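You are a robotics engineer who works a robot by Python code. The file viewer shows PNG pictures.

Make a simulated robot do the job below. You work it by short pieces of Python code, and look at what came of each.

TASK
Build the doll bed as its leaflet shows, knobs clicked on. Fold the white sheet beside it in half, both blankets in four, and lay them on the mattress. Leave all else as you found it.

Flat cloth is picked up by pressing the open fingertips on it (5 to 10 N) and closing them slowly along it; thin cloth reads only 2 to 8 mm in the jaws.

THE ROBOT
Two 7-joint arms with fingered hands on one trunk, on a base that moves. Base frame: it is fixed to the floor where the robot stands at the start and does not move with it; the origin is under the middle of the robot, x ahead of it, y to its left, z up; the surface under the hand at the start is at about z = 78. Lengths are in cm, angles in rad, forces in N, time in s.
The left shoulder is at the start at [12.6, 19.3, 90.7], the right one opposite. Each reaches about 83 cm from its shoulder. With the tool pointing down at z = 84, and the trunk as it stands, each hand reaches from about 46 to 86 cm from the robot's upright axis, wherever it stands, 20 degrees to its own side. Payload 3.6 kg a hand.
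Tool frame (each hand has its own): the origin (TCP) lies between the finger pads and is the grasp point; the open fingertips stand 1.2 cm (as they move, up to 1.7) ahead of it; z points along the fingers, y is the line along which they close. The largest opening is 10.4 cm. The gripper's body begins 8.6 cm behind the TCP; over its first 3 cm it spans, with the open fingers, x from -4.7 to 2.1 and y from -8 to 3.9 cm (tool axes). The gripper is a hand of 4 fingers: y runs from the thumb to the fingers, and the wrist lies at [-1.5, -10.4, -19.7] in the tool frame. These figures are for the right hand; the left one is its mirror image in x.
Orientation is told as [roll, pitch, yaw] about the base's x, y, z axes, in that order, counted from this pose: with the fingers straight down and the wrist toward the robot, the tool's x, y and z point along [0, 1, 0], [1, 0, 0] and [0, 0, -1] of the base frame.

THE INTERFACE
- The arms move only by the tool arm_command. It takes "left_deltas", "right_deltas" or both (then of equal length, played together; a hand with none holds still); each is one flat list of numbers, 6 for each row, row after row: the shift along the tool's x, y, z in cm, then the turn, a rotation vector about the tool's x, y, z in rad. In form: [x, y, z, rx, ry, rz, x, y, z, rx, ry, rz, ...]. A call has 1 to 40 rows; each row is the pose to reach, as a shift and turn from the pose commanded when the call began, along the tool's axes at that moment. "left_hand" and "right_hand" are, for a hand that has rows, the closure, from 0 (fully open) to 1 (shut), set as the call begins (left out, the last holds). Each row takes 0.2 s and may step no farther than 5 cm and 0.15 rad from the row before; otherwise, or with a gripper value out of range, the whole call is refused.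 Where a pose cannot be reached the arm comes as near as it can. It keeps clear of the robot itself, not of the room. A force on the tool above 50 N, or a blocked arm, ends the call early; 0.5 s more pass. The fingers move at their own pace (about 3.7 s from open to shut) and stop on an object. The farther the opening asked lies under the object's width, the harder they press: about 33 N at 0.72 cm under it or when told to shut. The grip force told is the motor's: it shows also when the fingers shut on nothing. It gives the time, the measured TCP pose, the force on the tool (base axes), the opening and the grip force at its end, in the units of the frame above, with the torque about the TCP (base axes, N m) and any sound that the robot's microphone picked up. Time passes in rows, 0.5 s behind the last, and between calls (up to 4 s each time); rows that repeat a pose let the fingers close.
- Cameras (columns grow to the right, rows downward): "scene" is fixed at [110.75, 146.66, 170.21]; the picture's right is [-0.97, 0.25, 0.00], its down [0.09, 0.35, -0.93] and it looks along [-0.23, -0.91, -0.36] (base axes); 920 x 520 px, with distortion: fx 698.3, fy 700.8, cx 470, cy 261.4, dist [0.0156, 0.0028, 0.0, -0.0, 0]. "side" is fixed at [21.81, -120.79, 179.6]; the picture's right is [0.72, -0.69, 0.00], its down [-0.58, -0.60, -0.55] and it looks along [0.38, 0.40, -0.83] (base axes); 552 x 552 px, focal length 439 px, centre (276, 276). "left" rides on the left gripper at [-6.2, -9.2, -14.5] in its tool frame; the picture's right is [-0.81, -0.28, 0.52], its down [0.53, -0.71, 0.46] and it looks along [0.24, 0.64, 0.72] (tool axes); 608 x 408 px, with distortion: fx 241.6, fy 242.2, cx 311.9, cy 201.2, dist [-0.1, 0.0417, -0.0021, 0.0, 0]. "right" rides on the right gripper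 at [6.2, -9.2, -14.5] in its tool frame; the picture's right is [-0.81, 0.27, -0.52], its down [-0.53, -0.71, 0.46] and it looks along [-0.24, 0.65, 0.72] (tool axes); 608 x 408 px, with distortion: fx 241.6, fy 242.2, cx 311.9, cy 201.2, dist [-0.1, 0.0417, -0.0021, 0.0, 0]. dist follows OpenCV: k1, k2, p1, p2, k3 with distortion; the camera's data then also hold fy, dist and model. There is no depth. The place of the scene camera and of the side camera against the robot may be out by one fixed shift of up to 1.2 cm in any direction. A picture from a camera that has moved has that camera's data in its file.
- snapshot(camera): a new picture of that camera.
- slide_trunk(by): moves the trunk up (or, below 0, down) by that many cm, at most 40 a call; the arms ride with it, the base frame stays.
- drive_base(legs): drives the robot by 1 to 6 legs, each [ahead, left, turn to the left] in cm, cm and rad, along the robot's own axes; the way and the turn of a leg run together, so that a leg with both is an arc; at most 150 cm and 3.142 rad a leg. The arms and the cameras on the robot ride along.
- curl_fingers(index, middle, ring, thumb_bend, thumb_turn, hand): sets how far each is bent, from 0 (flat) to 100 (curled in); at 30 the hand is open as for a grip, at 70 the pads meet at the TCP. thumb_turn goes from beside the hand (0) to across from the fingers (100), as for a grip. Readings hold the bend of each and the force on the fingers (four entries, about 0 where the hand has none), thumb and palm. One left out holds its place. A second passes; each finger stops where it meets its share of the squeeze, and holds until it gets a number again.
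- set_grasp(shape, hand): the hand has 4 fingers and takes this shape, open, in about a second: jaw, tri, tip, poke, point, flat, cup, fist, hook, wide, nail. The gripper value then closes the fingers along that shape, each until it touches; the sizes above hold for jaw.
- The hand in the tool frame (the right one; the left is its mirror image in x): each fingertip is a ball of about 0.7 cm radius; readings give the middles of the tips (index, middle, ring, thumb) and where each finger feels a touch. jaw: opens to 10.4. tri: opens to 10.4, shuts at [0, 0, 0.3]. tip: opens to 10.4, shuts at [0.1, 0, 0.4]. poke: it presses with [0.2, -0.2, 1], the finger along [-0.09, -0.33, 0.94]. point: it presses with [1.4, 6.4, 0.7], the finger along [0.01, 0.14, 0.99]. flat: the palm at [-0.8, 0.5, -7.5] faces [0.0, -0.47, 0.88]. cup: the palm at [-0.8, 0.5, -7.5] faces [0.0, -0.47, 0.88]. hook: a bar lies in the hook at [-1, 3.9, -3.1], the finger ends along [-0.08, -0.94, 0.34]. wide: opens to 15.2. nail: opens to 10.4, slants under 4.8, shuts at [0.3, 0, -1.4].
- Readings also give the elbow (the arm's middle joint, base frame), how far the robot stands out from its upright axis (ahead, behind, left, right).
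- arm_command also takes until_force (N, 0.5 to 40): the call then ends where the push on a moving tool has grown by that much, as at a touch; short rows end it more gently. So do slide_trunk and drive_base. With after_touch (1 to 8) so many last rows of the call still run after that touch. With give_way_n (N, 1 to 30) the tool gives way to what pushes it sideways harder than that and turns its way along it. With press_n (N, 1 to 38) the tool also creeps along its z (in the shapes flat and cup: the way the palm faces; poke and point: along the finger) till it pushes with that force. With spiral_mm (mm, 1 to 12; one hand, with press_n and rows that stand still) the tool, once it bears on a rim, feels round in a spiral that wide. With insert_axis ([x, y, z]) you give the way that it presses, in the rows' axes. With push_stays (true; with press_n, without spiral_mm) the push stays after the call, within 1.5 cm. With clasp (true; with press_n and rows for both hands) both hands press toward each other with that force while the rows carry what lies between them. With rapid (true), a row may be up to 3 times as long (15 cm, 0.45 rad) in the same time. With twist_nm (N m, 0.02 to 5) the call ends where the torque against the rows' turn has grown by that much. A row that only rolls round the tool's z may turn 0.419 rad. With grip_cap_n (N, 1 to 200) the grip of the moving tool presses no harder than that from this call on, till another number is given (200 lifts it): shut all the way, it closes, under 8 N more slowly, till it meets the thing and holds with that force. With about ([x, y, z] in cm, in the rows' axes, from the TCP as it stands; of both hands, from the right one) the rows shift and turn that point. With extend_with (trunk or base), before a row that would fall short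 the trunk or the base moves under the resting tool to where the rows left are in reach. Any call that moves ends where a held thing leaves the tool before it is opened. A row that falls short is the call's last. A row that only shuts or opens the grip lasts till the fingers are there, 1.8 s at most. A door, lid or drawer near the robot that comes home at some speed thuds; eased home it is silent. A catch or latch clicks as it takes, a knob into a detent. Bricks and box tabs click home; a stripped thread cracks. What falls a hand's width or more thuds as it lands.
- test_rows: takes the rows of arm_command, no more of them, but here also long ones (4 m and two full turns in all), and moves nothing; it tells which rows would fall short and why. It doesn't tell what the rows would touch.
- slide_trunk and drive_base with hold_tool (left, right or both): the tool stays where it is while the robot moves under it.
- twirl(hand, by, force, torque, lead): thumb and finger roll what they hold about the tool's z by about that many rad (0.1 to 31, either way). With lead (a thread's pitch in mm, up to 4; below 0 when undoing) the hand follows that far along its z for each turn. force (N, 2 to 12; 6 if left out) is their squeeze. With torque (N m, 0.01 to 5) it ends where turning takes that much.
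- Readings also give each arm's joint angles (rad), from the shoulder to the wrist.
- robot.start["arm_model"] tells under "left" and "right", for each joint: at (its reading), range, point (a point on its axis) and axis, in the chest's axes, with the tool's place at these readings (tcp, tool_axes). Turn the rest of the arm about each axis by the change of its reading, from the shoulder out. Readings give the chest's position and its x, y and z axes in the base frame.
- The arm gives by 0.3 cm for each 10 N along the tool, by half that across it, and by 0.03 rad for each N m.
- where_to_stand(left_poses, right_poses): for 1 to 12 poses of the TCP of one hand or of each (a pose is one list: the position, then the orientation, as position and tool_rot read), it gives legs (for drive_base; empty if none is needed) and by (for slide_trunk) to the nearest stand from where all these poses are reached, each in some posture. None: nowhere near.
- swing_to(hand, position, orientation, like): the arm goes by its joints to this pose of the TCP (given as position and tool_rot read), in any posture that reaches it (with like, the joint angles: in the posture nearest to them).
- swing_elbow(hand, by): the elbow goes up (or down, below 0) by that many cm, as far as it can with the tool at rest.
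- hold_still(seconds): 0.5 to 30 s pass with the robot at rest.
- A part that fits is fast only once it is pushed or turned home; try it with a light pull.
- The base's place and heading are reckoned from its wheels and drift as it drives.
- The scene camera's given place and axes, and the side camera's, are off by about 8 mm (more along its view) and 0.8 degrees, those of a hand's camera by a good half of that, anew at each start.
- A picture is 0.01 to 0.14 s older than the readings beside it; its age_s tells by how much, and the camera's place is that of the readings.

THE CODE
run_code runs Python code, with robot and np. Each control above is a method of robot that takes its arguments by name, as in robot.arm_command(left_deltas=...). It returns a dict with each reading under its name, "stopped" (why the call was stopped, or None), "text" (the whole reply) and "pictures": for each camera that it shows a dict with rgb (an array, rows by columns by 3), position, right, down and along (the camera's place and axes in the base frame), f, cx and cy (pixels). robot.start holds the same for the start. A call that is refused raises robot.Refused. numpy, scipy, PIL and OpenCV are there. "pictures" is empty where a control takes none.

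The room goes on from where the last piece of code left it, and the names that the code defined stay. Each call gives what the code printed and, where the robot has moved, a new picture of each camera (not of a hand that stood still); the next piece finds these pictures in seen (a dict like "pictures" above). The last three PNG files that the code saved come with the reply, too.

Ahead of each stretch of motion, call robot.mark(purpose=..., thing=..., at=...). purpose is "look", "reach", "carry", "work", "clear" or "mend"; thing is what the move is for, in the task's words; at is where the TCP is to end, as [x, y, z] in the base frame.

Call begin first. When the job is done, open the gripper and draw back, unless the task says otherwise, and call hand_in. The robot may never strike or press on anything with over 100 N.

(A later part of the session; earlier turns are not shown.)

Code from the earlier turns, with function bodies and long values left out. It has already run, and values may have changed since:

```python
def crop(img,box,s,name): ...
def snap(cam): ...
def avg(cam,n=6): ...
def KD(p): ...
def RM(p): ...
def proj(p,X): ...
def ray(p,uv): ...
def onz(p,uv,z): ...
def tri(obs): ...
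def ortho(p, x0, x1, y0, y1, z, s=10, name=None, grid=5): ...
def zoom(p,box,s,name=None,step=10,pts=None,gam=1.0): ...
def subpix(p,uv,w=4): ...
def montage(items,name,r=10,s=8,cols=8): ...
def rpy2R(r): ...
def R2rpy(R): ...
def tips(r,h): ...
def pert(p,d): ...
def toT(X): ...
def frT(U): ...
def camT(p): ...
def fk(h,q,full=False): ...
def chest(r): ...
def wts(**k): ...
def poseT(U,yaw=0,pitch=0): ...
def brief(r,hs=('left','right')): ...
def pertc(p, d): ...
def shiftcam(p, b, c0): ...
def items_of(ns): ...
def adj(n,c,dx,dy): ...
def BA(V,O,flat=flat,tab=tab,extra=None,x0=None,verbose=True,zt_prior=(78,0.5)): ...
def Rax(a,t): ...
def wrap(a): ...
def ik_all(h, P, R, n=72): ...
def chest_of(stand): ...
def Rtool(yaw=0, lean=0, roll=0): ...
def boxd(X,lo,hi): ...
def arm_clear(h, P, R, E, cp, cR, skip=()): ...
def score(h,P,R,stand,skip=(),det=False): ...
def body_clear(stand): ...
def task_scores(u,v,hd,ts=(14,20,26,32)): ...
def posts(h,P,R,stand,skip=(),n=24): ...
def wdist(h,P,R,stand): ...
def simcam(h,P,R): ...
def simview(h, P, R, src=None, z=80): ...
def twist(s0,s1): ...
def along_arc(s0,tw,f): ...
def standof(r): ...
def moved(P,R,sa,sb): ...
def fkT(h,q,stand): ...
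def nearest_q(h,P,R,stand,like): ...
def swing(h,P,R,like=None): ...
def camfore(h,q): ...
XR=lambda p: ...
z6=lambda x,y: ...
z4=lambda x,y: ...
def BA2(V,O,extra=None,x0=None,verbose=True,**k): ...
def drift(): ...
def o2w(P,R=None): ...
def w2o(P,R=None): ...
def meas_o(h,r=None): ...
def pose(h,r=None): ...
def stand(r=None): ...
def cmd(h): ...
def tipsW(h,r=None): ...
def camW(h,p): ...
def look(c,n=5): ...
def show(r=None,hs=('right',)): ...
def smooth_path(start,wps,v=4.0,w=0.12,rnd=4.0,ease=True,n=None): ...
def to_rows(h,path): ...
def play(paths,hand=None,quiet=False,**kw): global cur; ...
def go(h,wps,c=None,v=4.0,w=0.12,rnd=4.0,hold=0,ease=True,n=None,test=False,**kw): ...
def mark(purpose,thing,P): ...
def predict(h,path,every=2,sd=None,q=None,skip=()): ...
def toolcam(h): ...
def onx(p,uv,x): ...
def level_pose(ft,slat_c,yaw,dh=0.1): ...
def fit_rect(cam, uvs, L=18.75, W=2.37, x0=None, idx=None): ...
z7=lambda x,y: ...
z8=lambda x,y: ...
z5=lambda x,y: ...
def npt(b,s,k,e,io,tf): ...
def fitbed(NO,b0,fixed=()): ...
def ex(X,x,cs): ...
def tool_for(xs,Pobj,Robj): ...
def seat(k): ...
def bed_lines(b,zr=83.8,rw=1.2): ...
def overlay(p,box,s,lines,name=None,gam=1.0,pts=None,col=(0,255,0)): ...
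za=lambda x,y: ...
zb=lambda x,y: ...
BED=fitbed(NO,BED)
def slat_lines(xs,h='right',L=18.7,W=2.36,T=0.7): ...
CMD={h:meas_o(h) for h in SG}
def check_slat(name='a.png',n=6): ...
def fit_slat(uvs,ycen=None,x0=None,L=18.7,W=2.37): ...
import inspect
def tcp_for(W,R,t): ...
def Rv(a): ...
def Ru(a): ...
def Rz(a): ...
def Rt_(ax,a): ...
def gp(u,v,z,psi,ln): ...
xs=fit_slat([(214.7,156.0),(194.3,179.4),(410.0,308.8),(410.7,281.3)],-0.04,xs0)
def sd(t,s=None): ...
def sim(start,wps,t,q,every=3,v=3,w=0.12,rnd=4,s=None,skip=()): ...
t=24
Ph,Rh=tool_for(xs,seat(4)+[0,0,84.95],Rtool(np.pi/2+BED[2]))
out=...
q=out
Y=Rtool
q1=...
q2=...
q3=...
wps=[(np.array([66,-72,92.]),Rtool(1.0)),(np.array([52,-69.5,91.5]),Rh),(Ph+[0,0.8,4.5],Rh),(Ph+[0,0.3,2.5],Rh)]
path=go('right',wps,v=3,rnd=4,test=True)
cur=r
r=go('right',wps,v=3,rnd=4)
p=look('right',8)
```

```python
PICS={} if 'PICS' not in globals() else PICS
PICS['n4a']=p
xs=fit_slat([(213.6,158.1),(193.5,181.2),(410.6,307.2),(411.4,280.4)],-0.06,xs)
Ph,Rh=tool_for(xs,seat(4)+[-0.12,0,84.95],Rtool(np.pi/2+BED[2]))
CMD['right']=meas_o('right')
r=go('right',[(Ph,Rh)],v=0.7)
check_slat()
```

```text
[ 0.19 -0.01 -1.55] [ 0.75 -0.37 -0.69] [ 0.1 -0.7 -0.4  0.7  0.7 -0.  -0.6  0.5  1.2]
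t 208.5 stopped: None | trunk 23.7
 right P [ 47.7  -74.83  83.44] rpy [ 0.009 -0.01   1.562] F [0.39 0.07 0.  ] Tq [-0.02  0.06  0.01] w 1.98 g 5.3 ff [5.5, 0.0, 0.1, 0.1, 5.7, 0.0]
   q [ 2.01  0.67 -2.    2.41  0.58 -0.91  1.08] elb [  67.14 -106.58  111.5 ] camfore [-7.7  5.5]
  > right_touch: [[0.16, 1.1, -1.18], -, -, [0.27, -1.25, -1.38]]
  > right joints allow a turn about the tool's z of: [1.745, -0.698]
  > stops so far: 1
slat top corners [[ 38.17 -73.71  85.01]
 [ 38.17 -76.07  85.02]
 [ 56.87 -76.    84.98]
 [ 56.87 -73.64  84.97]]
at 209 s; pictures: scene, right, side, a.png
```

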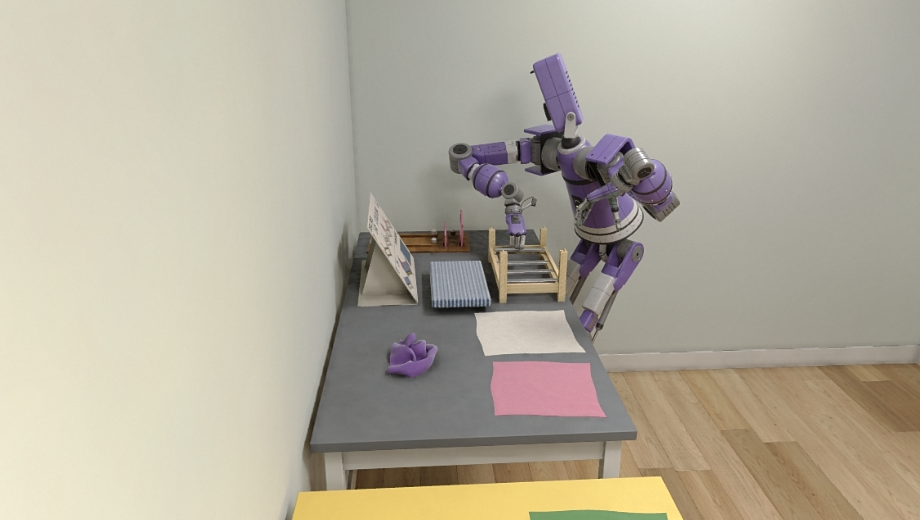

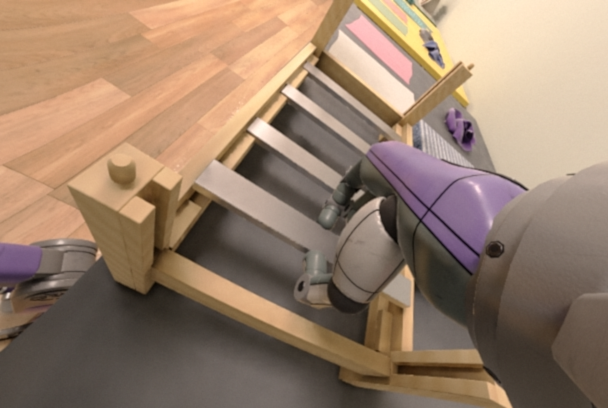

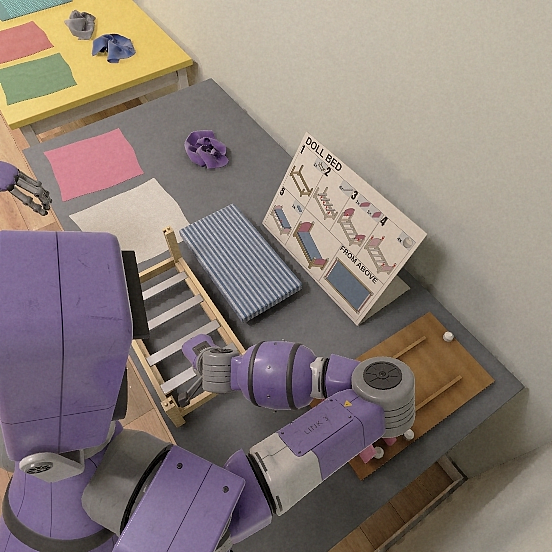

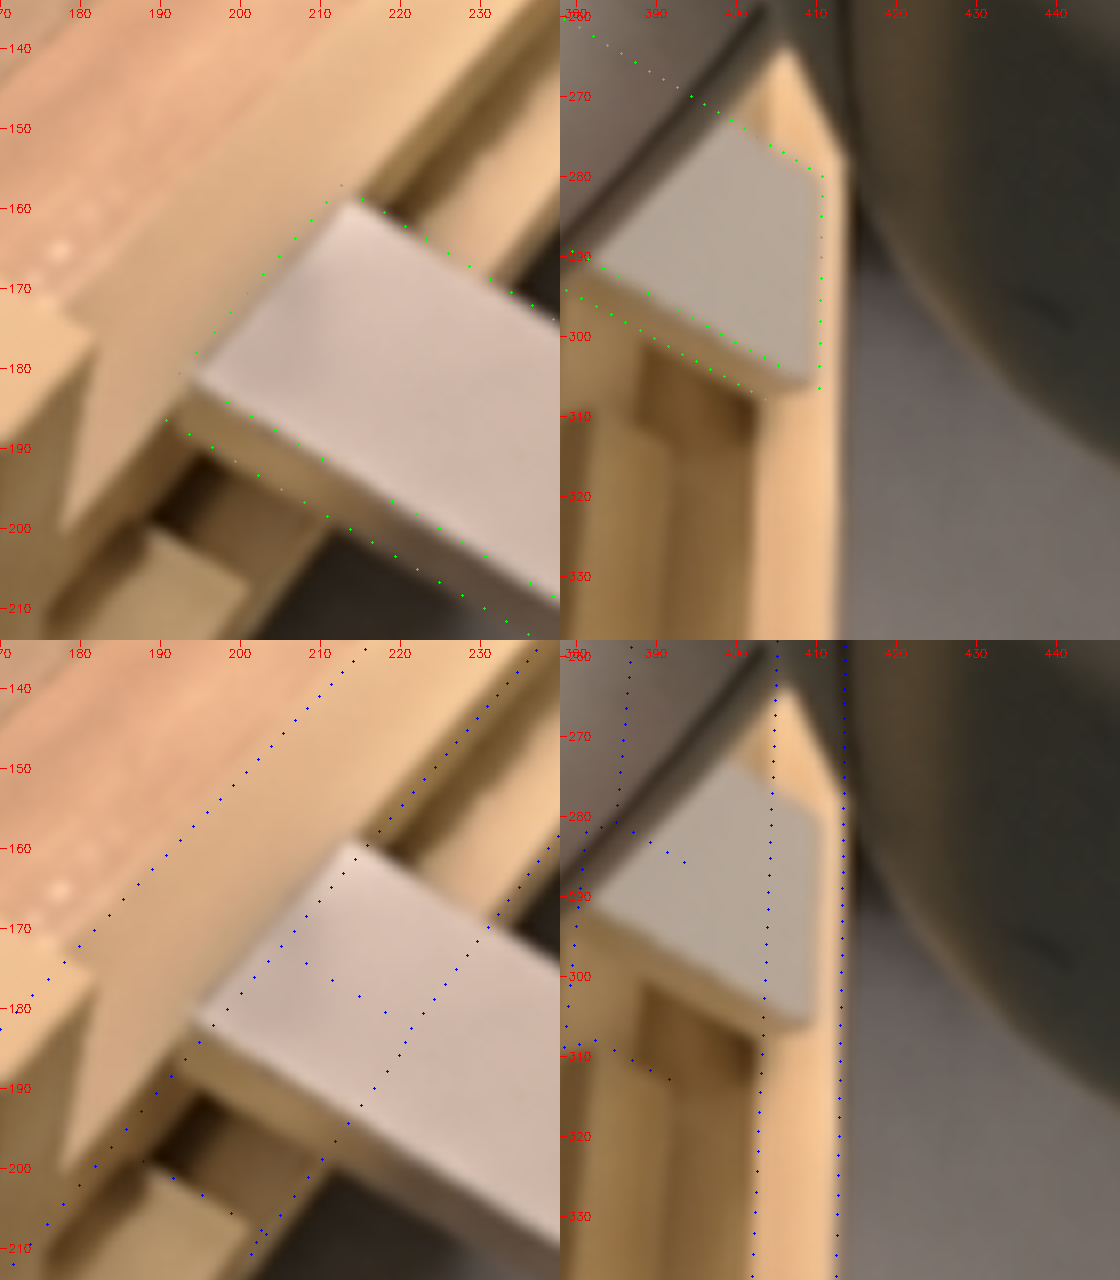

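```python
PICS['n4b']=look('right',6)
CMD['right']=meas_o('right'); P,R=pose('right')
R2=Rz(-0.004)@R
r=go('right',[(P+[0.05,0.03,-0.15],R2),(P+[0.05,0.03,-2.4],R2)],v=0.2,rnd=0.05,ease=False,until_force=1.5)
check_slat()
```

```text
t 211.2 stopped: stopped in row 11 (right hand): the force on the tool changed by as much as was asked; the commanded pose now lies on the row's line, as far along as the tool got | trunk 23.7
 right P [ 47.73 -74.73  81.79] rpy [ 0.009 -0.01   1.552] F [-0.03  0.2   0.3 ] Tq [-0.04  0.01  0.  ] w 2.04 g 5.0 ff [5.8, 0.0, 0.0, 0.0, 6.1, 0.0]
   q [ 1.96  0.66 -2.    2.38  0.53 -0.91  1.09] elb [  66.94 -106.61  110.1 ] camfore [-7.7  5.5]
  > right_touch: [[0.11, 1.09, -1.07], -, -, [0.18, -1.36, -1.4]]
  > right joints allow a turn about the tool's z of: [1.92, -0.698]
  > stops so far: 1
  > stopped in row 11 (right hand): the force on the tool changed by as much as was asked; the commanded pose now lies on the row's line, as far along as the tool got
slat top corners [[ 38.21 -73.51  83.36]
 [ 38.2  -75.87  83.37]
 [ 56.9  -75.99  83.33]
 [ 56.91 -73.63  83.32]]
at 211 s; pictures: scene, right, side, a.png
```

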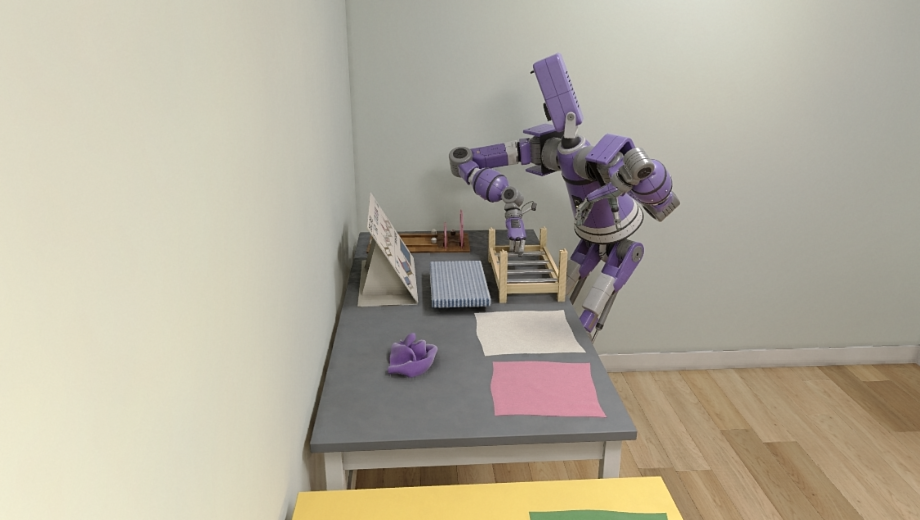

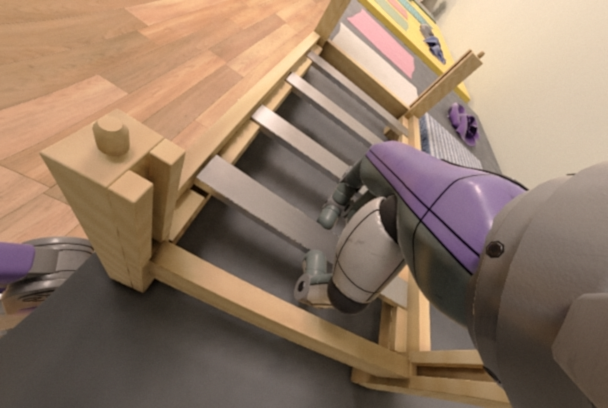

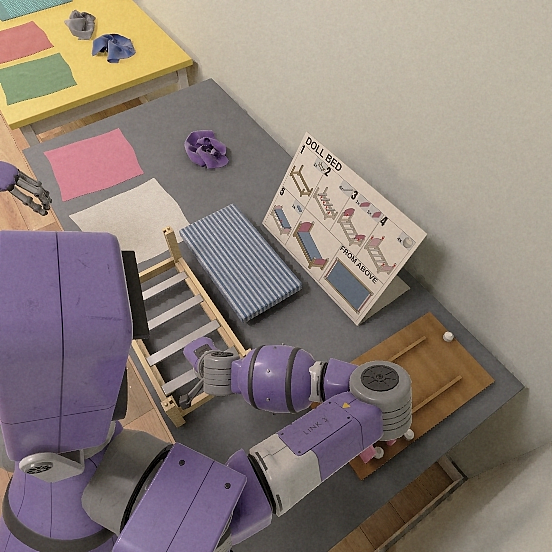

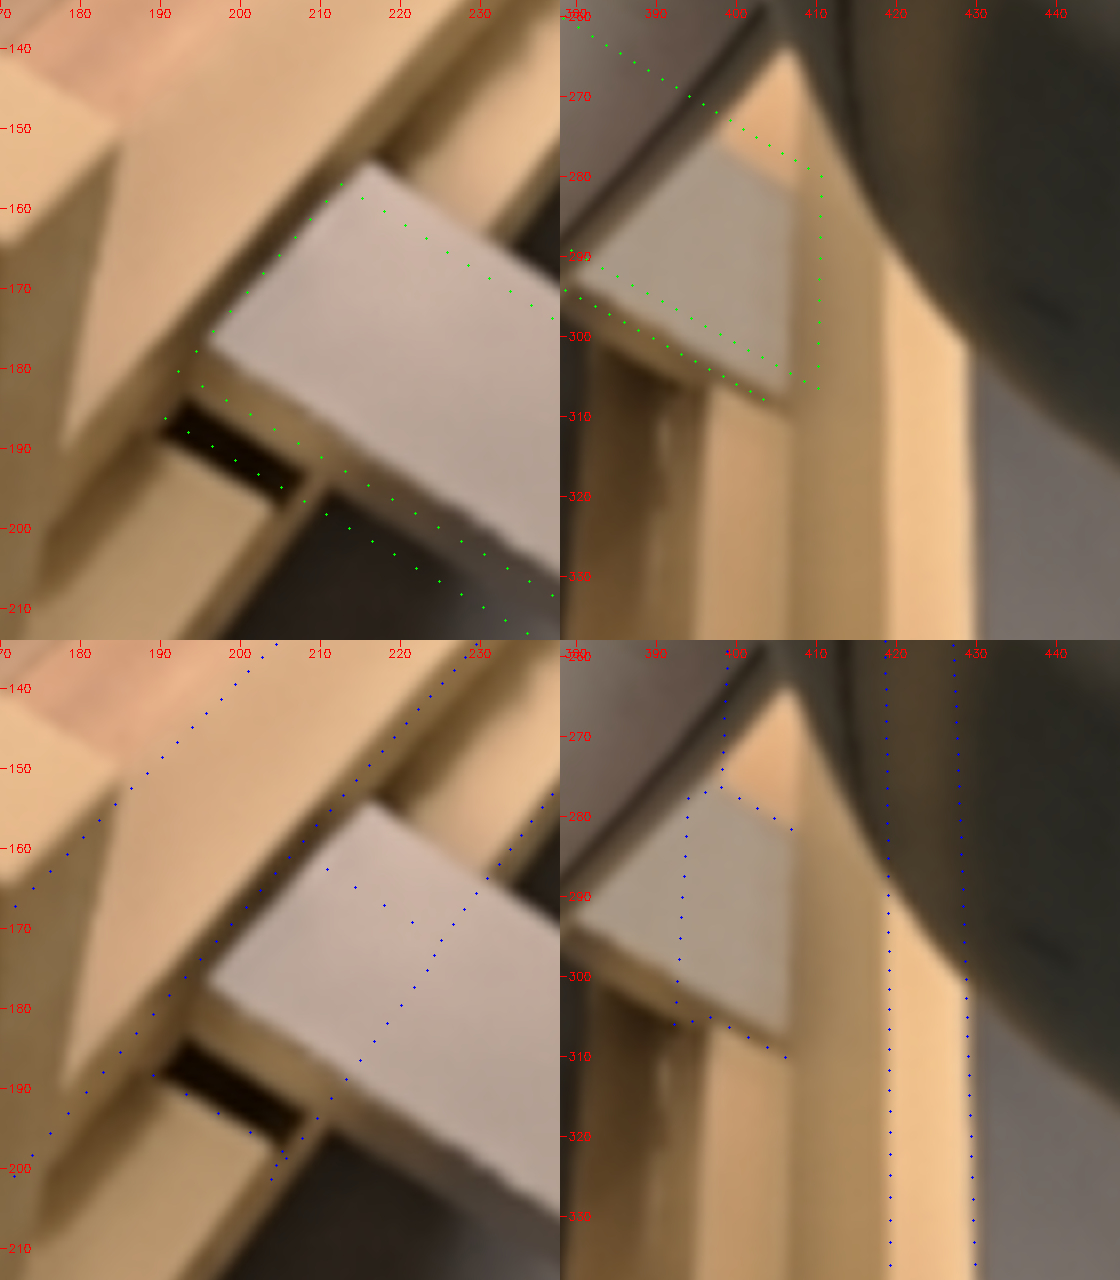

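```python
CMD['right']=meas_o('right'); P,R=pose('right')
R2=Rz(0.012)@R
r=go('right',[(P+[0,-0.12,0.03],R2),(P+[0,-0.12,-0.6],R2)],v=0.1,rnd=0.02,ease=False,until_force=1.5)
check_slat()
```

```text
t 213.2 stopped: stopped in row 8 (right hand): the force on the tool changed by as much as was asked; the commanded pose now lies on the row's line, as far along as the tool got | trunk 23.7
 right P [ 47.79 -74.89  81.46] rpy [ 0.009 -0.011  1.56 ] F [0.06 0.21 0.7 ] Tq [-0.06  0.02  0.01] w 2.04 g 4.9 ff [5.6, 0.0, 0.0, 0.1, 5.6, 0.1]
   q [ 1.95  0.67 -2.01  2.38  0.52 -0.89  1.08] elb [  66.97 -106.81  109.9 ] camfore [-7.7  5.5]
  > right_touch: [[0.09, 1.14, -1.22], -, -, [0.21, -1.28, -1.49]]
  > right joints allow a turn about the tool's z of: [1.92, -0.698]
  > stops so far: 1
  > stopped in row 8 (right hand): the force on the tool changed by as much as was asked; the commanded pose now lies on the row's line, as far along as the tool got
slat top corners [[ 38.26 -73.75  83.04]
 [ 38.26 -76.11  83.04]
 [ 56.96 -76.08  82.99]
 [ 56.96 -73.72  82.99]]
at 213 s; pictures: scene, right, side, a.png
```

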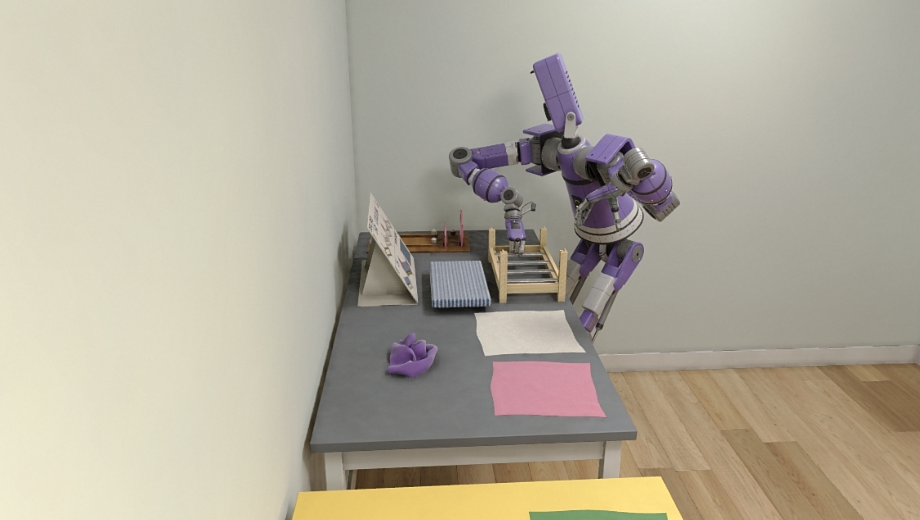

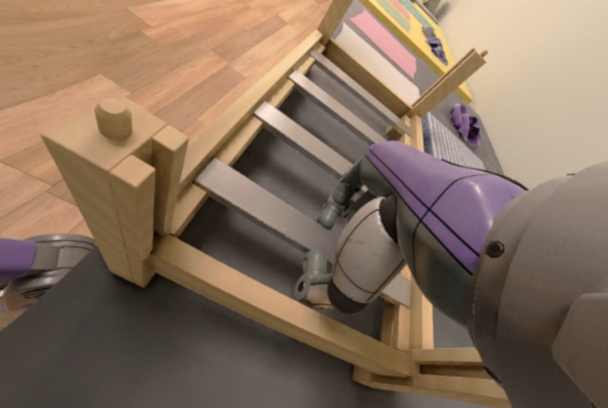

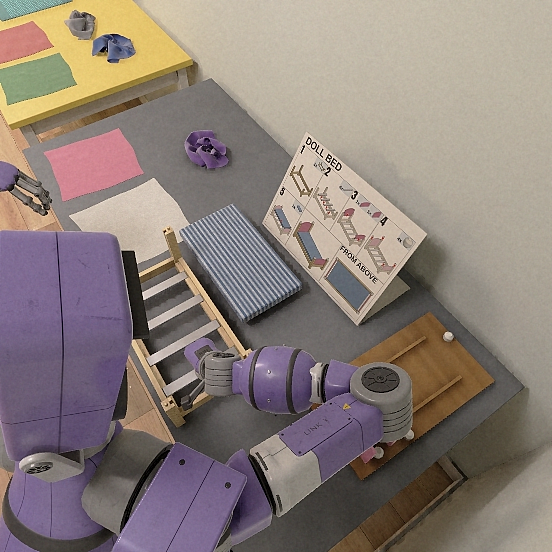

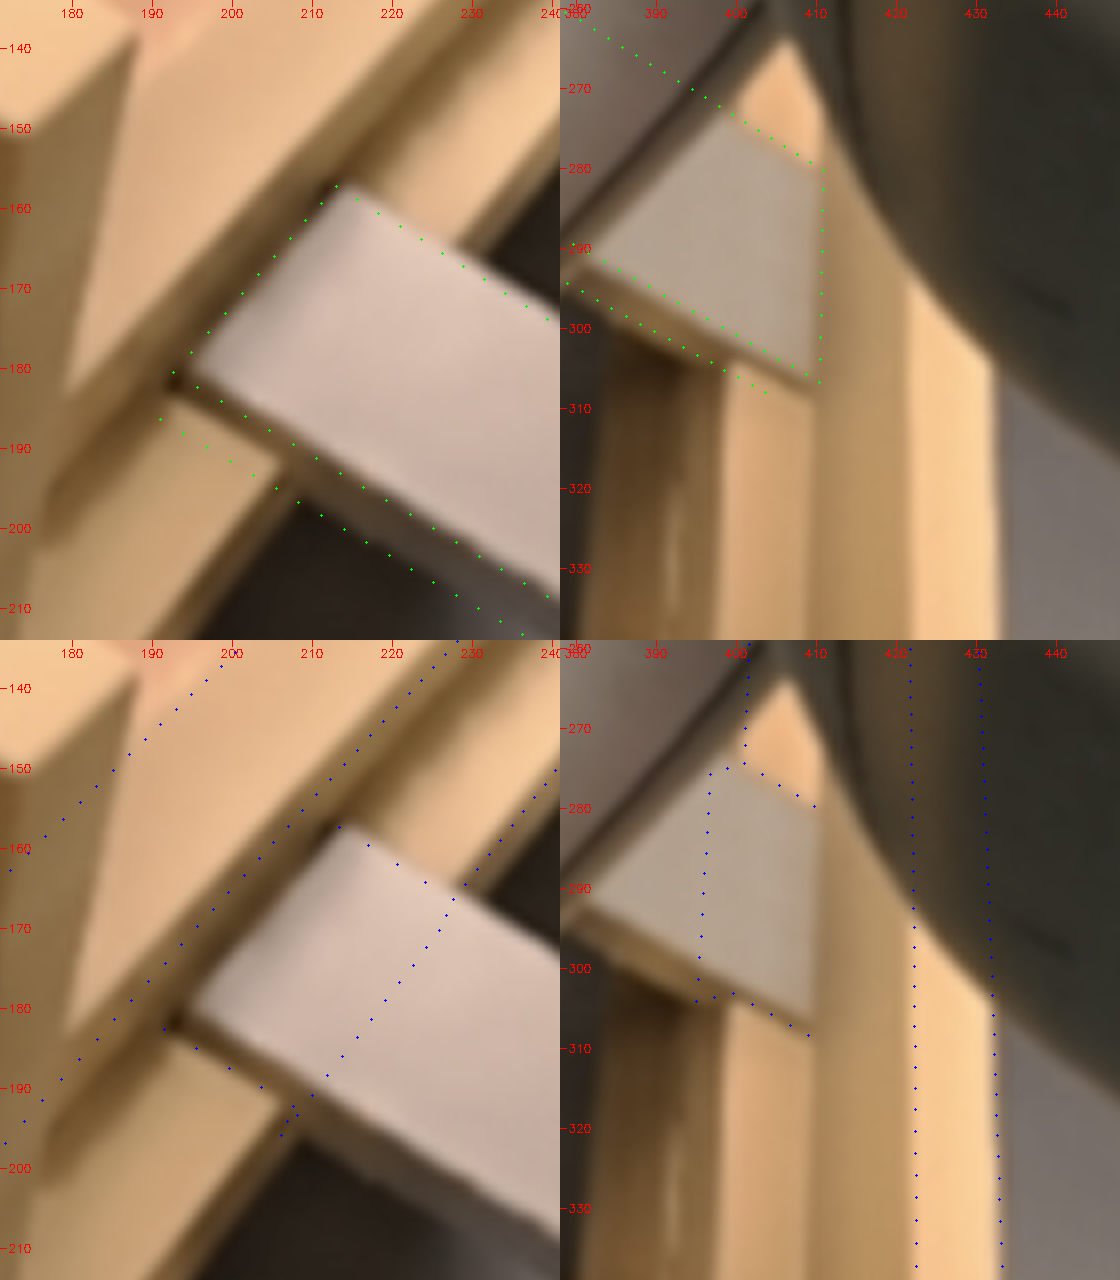

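```python
PICS['n4c']=look('right',10)
zoom(PICS['n4c'],(30,65,200,205),7,'a.png',step=10)
zoom(PICS['n4a'],(60,170,180,280),9,'b.png',step=10)
zoom(PICS['n4a'],(340,330,480,408),8,'c.png',step=10)
```

```text
at 213 s; pictures: a.png, b.png, c.png
```

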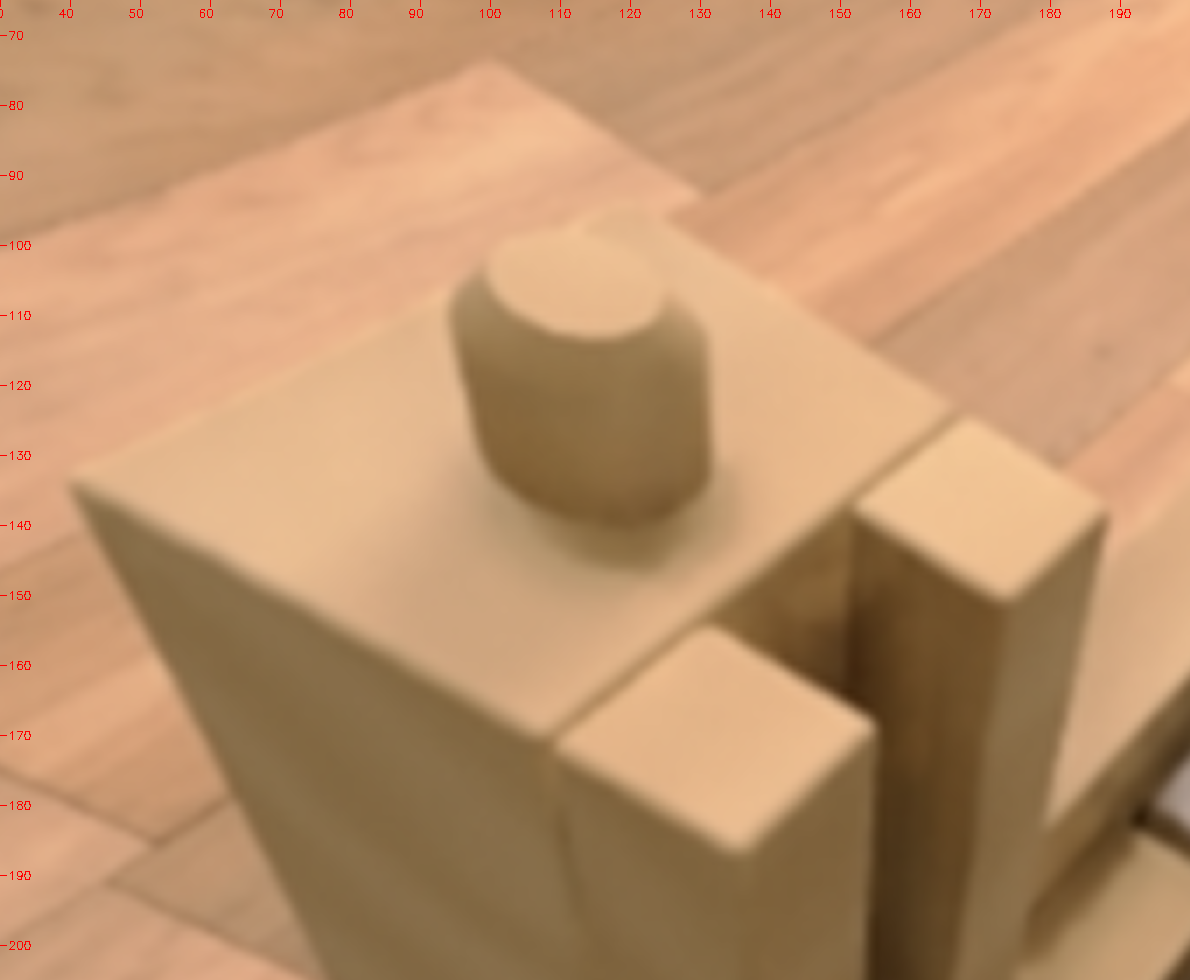

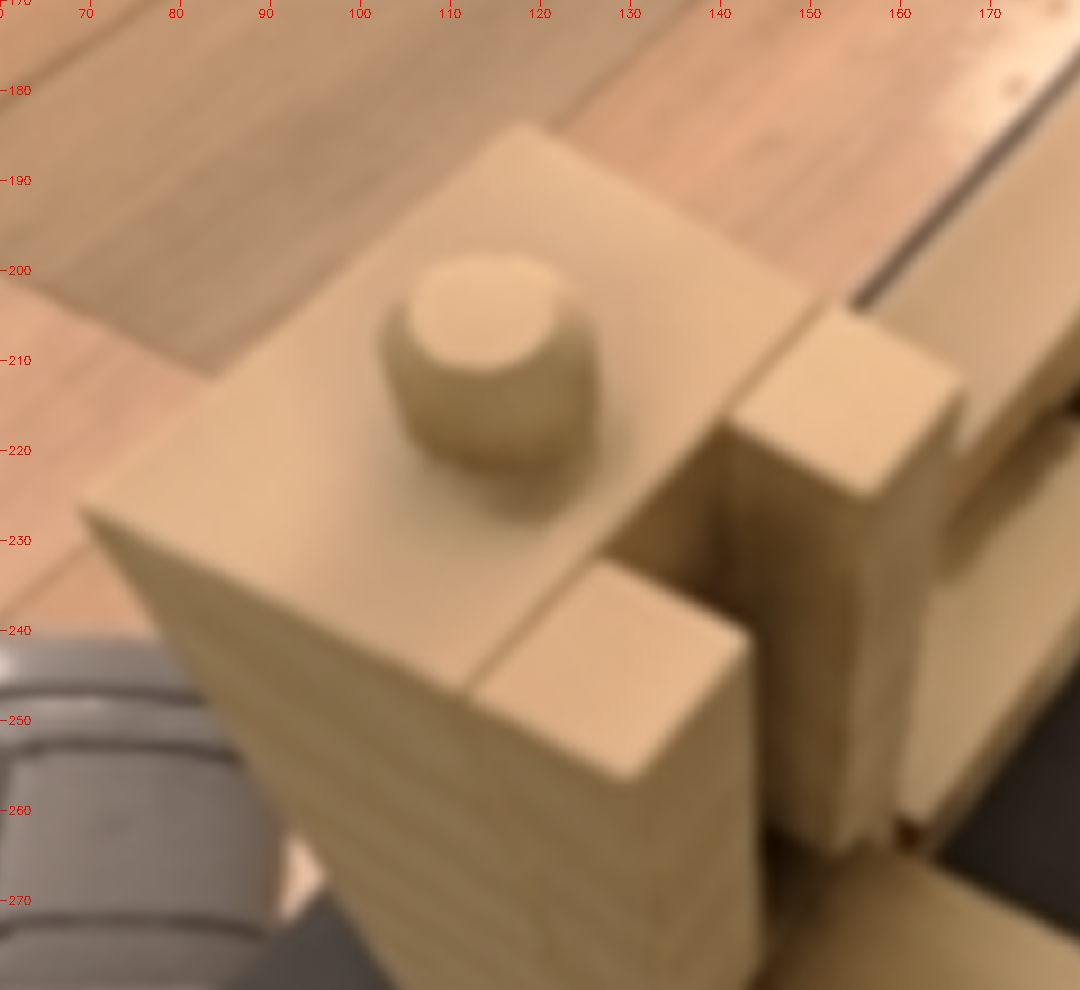

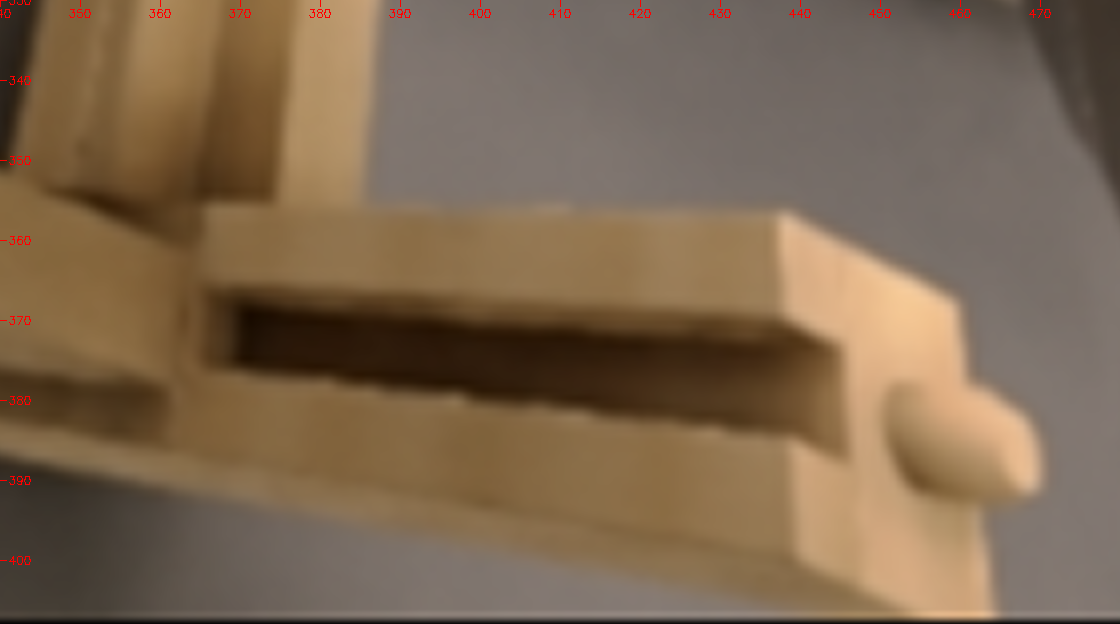

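```python
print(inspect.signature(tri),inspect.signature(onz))
A_=PICS['n4c'];B_=PICS['n4a']
pairs={'outer-right':((39.5,133.5),(68.6,226.2)),'outer-left':((120.5,93.0),(118.0,183.2)),
'R cheek inner-tip':((155.3,168.6),(143.3,240.5)),'R cheek outer-tip':((135.3,187.3),(129.8,256.8)),'R cheek root':((130.8,153.8),(126.8,232.0)),
'L cheek inner-tip':((173.6,151.2),(156.0,225.2)),'L cheek outer-tip':((188.5,137.8),(167.0,212.5)),'L cheek root':((151.6,137.6),(141.2,216.5)),
'stud top':((112.3,105.5),(113.6,204.8))}
for k,(a,b) in pairs.items():
    print(k,tri([(A_,a),(B_,b)]))
```

```text
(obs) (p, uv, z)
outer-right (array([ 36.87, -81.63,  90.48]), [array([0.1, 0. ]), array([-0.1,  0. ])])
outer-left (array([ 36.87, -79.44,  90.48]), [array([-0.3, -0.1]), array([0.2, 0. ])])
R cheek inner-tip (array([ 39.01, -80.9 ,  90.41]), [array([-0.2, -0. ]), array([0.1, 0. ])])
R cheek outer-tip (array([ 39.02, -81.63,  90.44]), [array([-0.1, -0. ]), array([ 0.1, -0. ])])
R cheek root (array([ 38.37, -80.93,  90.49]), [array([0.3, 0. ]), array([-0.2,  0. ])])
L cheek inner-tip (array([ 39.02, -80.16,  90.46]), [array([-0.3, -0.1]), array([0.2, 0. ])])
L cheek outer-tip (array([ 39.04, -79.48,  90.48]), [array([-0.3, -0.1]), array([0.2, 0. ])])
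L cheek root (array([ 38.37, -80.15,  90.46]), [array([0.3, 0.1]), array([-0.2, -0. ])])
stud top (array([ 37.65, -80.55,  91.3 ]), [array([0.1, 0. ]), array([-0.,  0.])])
at 213 s; pictures: none, as the robot has not moved
```

```python
for uv in [(437.3,356.2),(437.5,369.3),(439.0,384.8),(439.4,399.8),(445.3,373.3),(445.8,387.7),(460.0,367.8)]: print(uv,onz(B_,uv,90.47))
print(onz(B_,(467.5,387.0),91.3))
print(onx(B_,(365,366),56.2) if False else '')
CMD['right']=meas_o('right'); P0,R0=pose('right')
Y=Rtool
wps=[(P0+[0,0.5,5],R0),(np.array([49,-72.5,93.]),Y(np.pi/2+0.05)),(np.array([62,-82,100.]),Y(2.2)),(np.array([67.4,-100.5,99.5]),Y(np.pi-0.018)),(np.array([67.4,-102.2,96.5]),Y(np.pi-0.018))]
path=go('right',wps,v=4,rnd=4,test=True); predict('right',path,every=3)
```

```text
(437.3, 356.2) [[ 56.12 -79.51  90.47]]
(437.5, 369.3) [[ 56.08 -80.23  90.47]]
(439.0, 384.8) [[ 56.16 -80.99  90.47]]
(439.4, 399.8) [[ 56.12 -81.7   90.47]]
(445.3, 373.3) [[ 56.82 -80.24  90.47]]
(445.8, 387.7) [[ 56.77 -80.98  90.47]]
(460.0, 367.8) [[ 58.4  -79.51  90.47]]
[[ 57.56 -80.66  91.3 ]]

21 every row is in reach
right fingertips at the last pose, as now bent (base frame): [[47.2, -114.0, 97.8], [49.3, -113.3, 102.2], [49.8, -111.6, 102.9], [50.6, -114.5, 98.0]]
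0 [ 47.79 -74.84  81.96] [ 1.95  0.65 -2.01  2.36  0.55 -0.87  1.08] elb [  66.57 -106.9   110.77] room 3.6 self 11.0 dq 0.03 cam [-7.7  5.5]
3 [ 48.32 -73.57  89.3 ] [ 2.15  0.65 -1.91  2.4   0.87 -0.88  0.99] elb [  66.78 -106.54  116.46] room 8.6 self 9.3 dq 0.17 cam [-7.3  6.1]
6 [ 54.04 -76.19  95.72] [ 2.32  0.86 -1.85  2.26  1.58 -0.76  0.12] elb [  65.61 -113.49  119.91] room 13.0 self 11.3 dq 0.40 cam [-2.8  9. ]
9 [ 61.56 -81.84  99.73] [ 2.27  1.02 -1.69  1.98  2.14 -1.1  -0.77] elb [  64.37 -118.08  118.54] room 8.4 self 14.9 dq 0.24 cam [3.9 8.6]
12 [ 63.93 -88.61  99.82] [ 2.22  1.11 -1.63  1.87  2.28 -1.41 -1.24] elb [  63.42 -120.49  117.41] room 6.0 self 15.8 dq 0.14 cam [7.1 6.2]
15 [ 65.93 -95.47  99.64] [ 2.18  1.17 -1.59  1.78  2.29 -1.72 -1.62] elb [  62.61 -122.1   116.66] room 4.4 self 16.3 dq 0.12 cam [8.3 4.6]
18 [  67.39 -101.2    98.21] [ 2.12  1.23 -1.56  1.75  2.21 -1.91 -1.92] elb [  61.64 -123.76  115.71] room 2.7 self 16.9 dq 0.07 cam [7.9 5.3]
20 [  67.4 -102.2   96.5] [ 2.08  1.26 -1.56  1.76  2.18 -1.89 -1.96] elb [  61.16 -124.49  115.18] room 2.0 self 17.1 dq 0.01 cam [7.6 5.6]
at 213 s; pictures: scene, side
```

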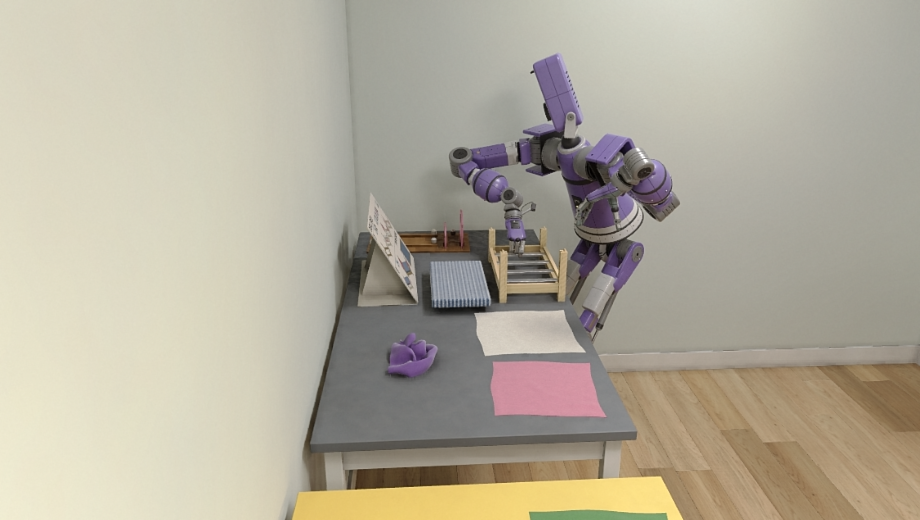

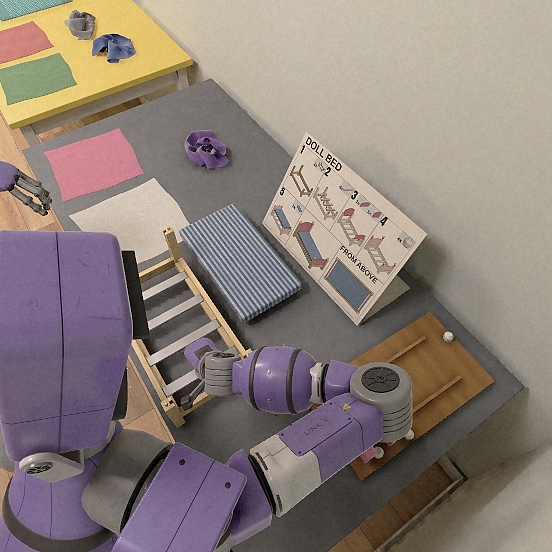

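```python
mark('clear','slat 4',(48.5,-72.5,92))
path=[(P0+[0,0.06,0.03],R0),(P0+[0,0.14,0.05],R0),(P0+[0,0.15,0.08],R0),(P0+[0,0.15,0.5],R0),(P0+[0,0.18,1.3],R0),(P0+[0,0.4,2.6],R0)]
r=play({'right':path},{'right':0.745},quiet=True)
print(cur['right_width'],cur['right_finger forces'])
r=go('right',[(P0+[0,1.2,6],R0),(np.array([49,-72.5,93.5]),Y(np.pi/2+0.05))],v=3.5,quiet=True)
r=robot.set_grasp(shape='jaw',hand='right'); cur=r
CMD['right']=meas_o('right')
mark('reach','headboard',(67.4,-102.2,96.5))
wps=[(np.array([62,-82,100.]),Y(2.2)),(np.array([67.4,-100.5,99.5]),Y(np.pi-0.018)),(np.array([67.4,-102.2,96.5]),Y(np.pi-0.018))]
r=go('right',wps,c=0.5,v=3.5,rnd=4,grip_cap_n=20)
print(cur['right_fingertips'])
p=look('right',8); PICS['hb1']=p
zoom(p,(100,60,460,408),3,'a.png',step=20)
```

```text
2.73 [0.0, 0.1, 0.0, 0.0, 0.0, 0.0]
t 221.6 stopped: None | trunk 23.7
 right P [  67.57 -102.21   96.63] rpy [0.003 0.003 3.124] F [0.1  0.02 0.6 ] Tq [ 0.01 -0.03  0.  ] w 5.10 g 0.0 ff [0.1, 0.0, 0.0, 0.0, 0.0, 0.0]
   q [ 2.28  1.28 -1.75  1.78  2.2  -1.86 -1.99] elb [  61.08 -124.37  116.5 ] camfore [7.4 5.9]
  > right joints allow a turn about the tool's z of: [2.443, -1.396]
  > stops so far: 1
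[[0.51, 3.28, 0.37], [-1.12, 3.27, 0.38], [-2.69, 3.36, -0.05], [0.09, -3.33, 0.32]]
at 222 s; pictures: scene, right, side, a.png
```

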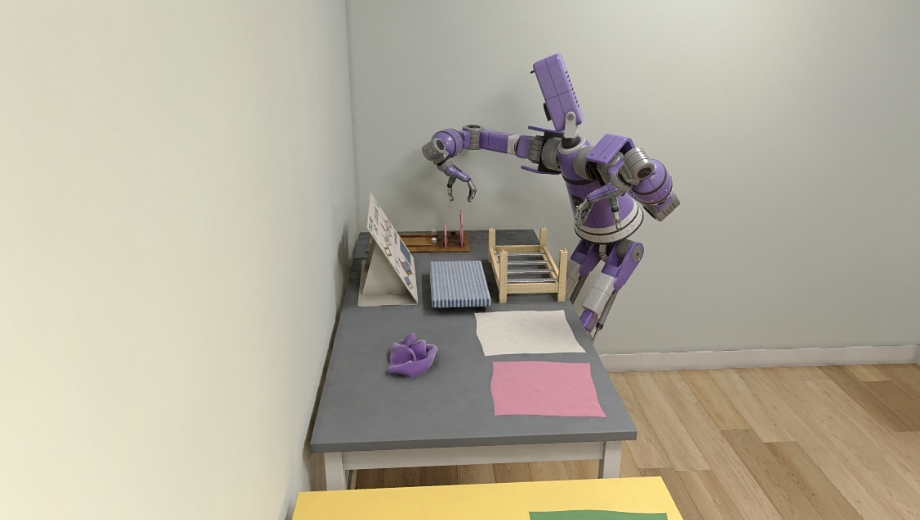

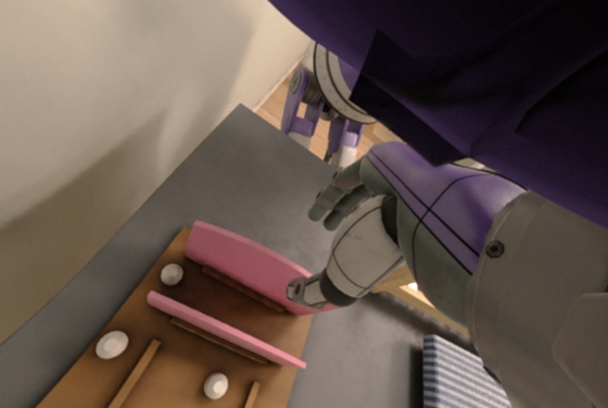

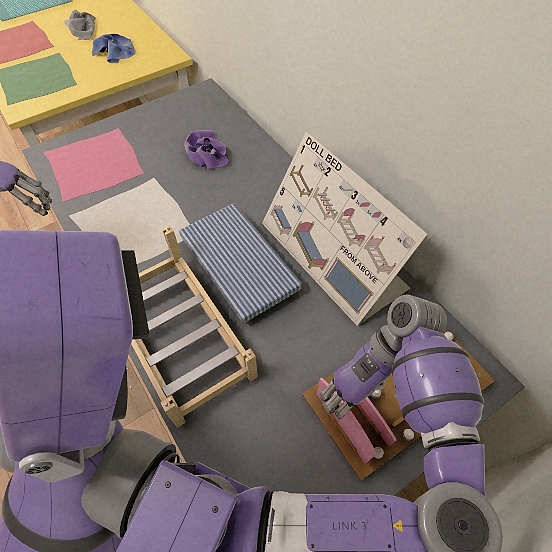

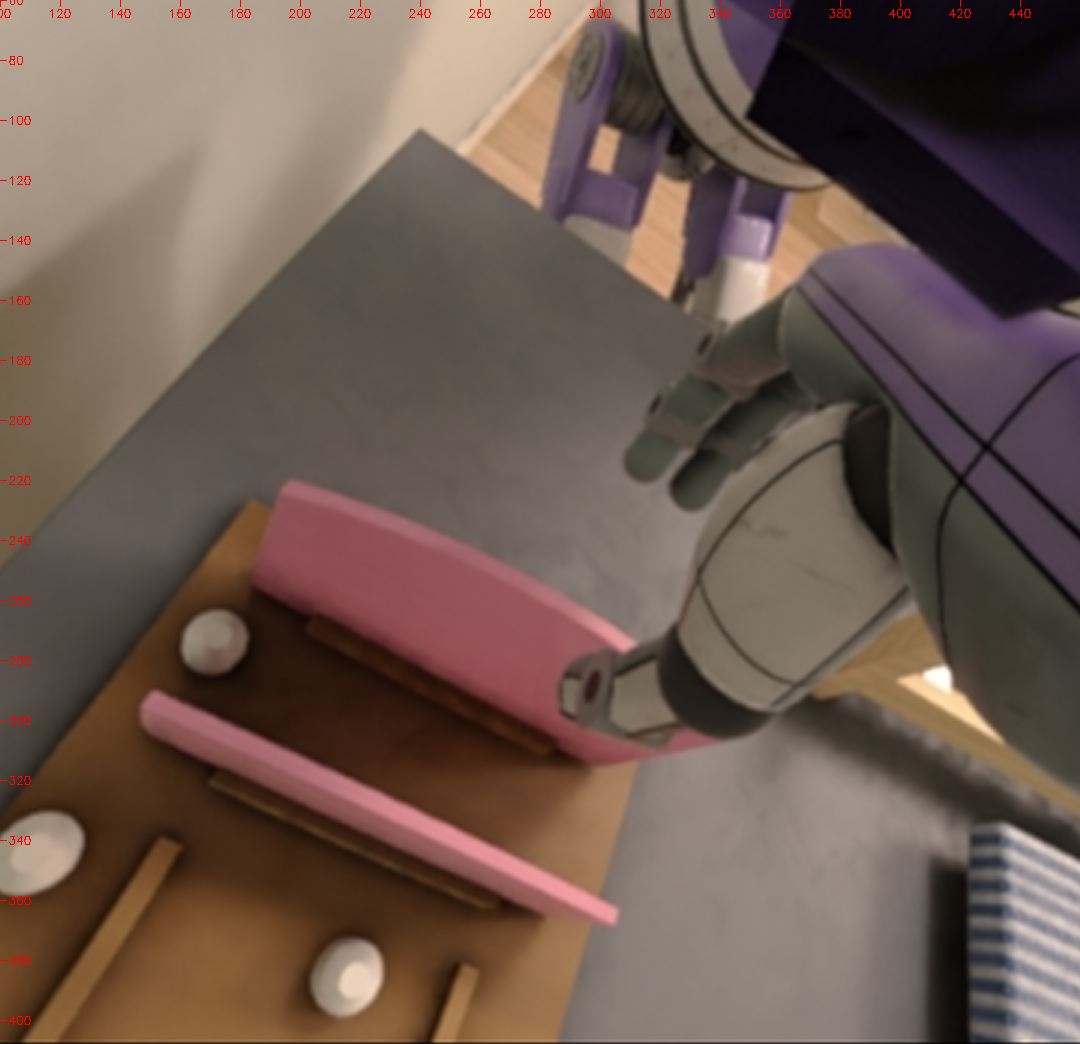

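```python
zoom(p,(140,205,230,315),10,'a.png',step=5,gam=0.7)
zoom(p,(265,255,365,375),9,'b.png',step=5,gam=0.7)
ps=look('scene',8); PICS['sc_hb']=ps
zoom(ps,(425,170,490,260),12,'c.png',step=5)
```

```text
at 222 s; pictures: a.png, b.png, c.png
```

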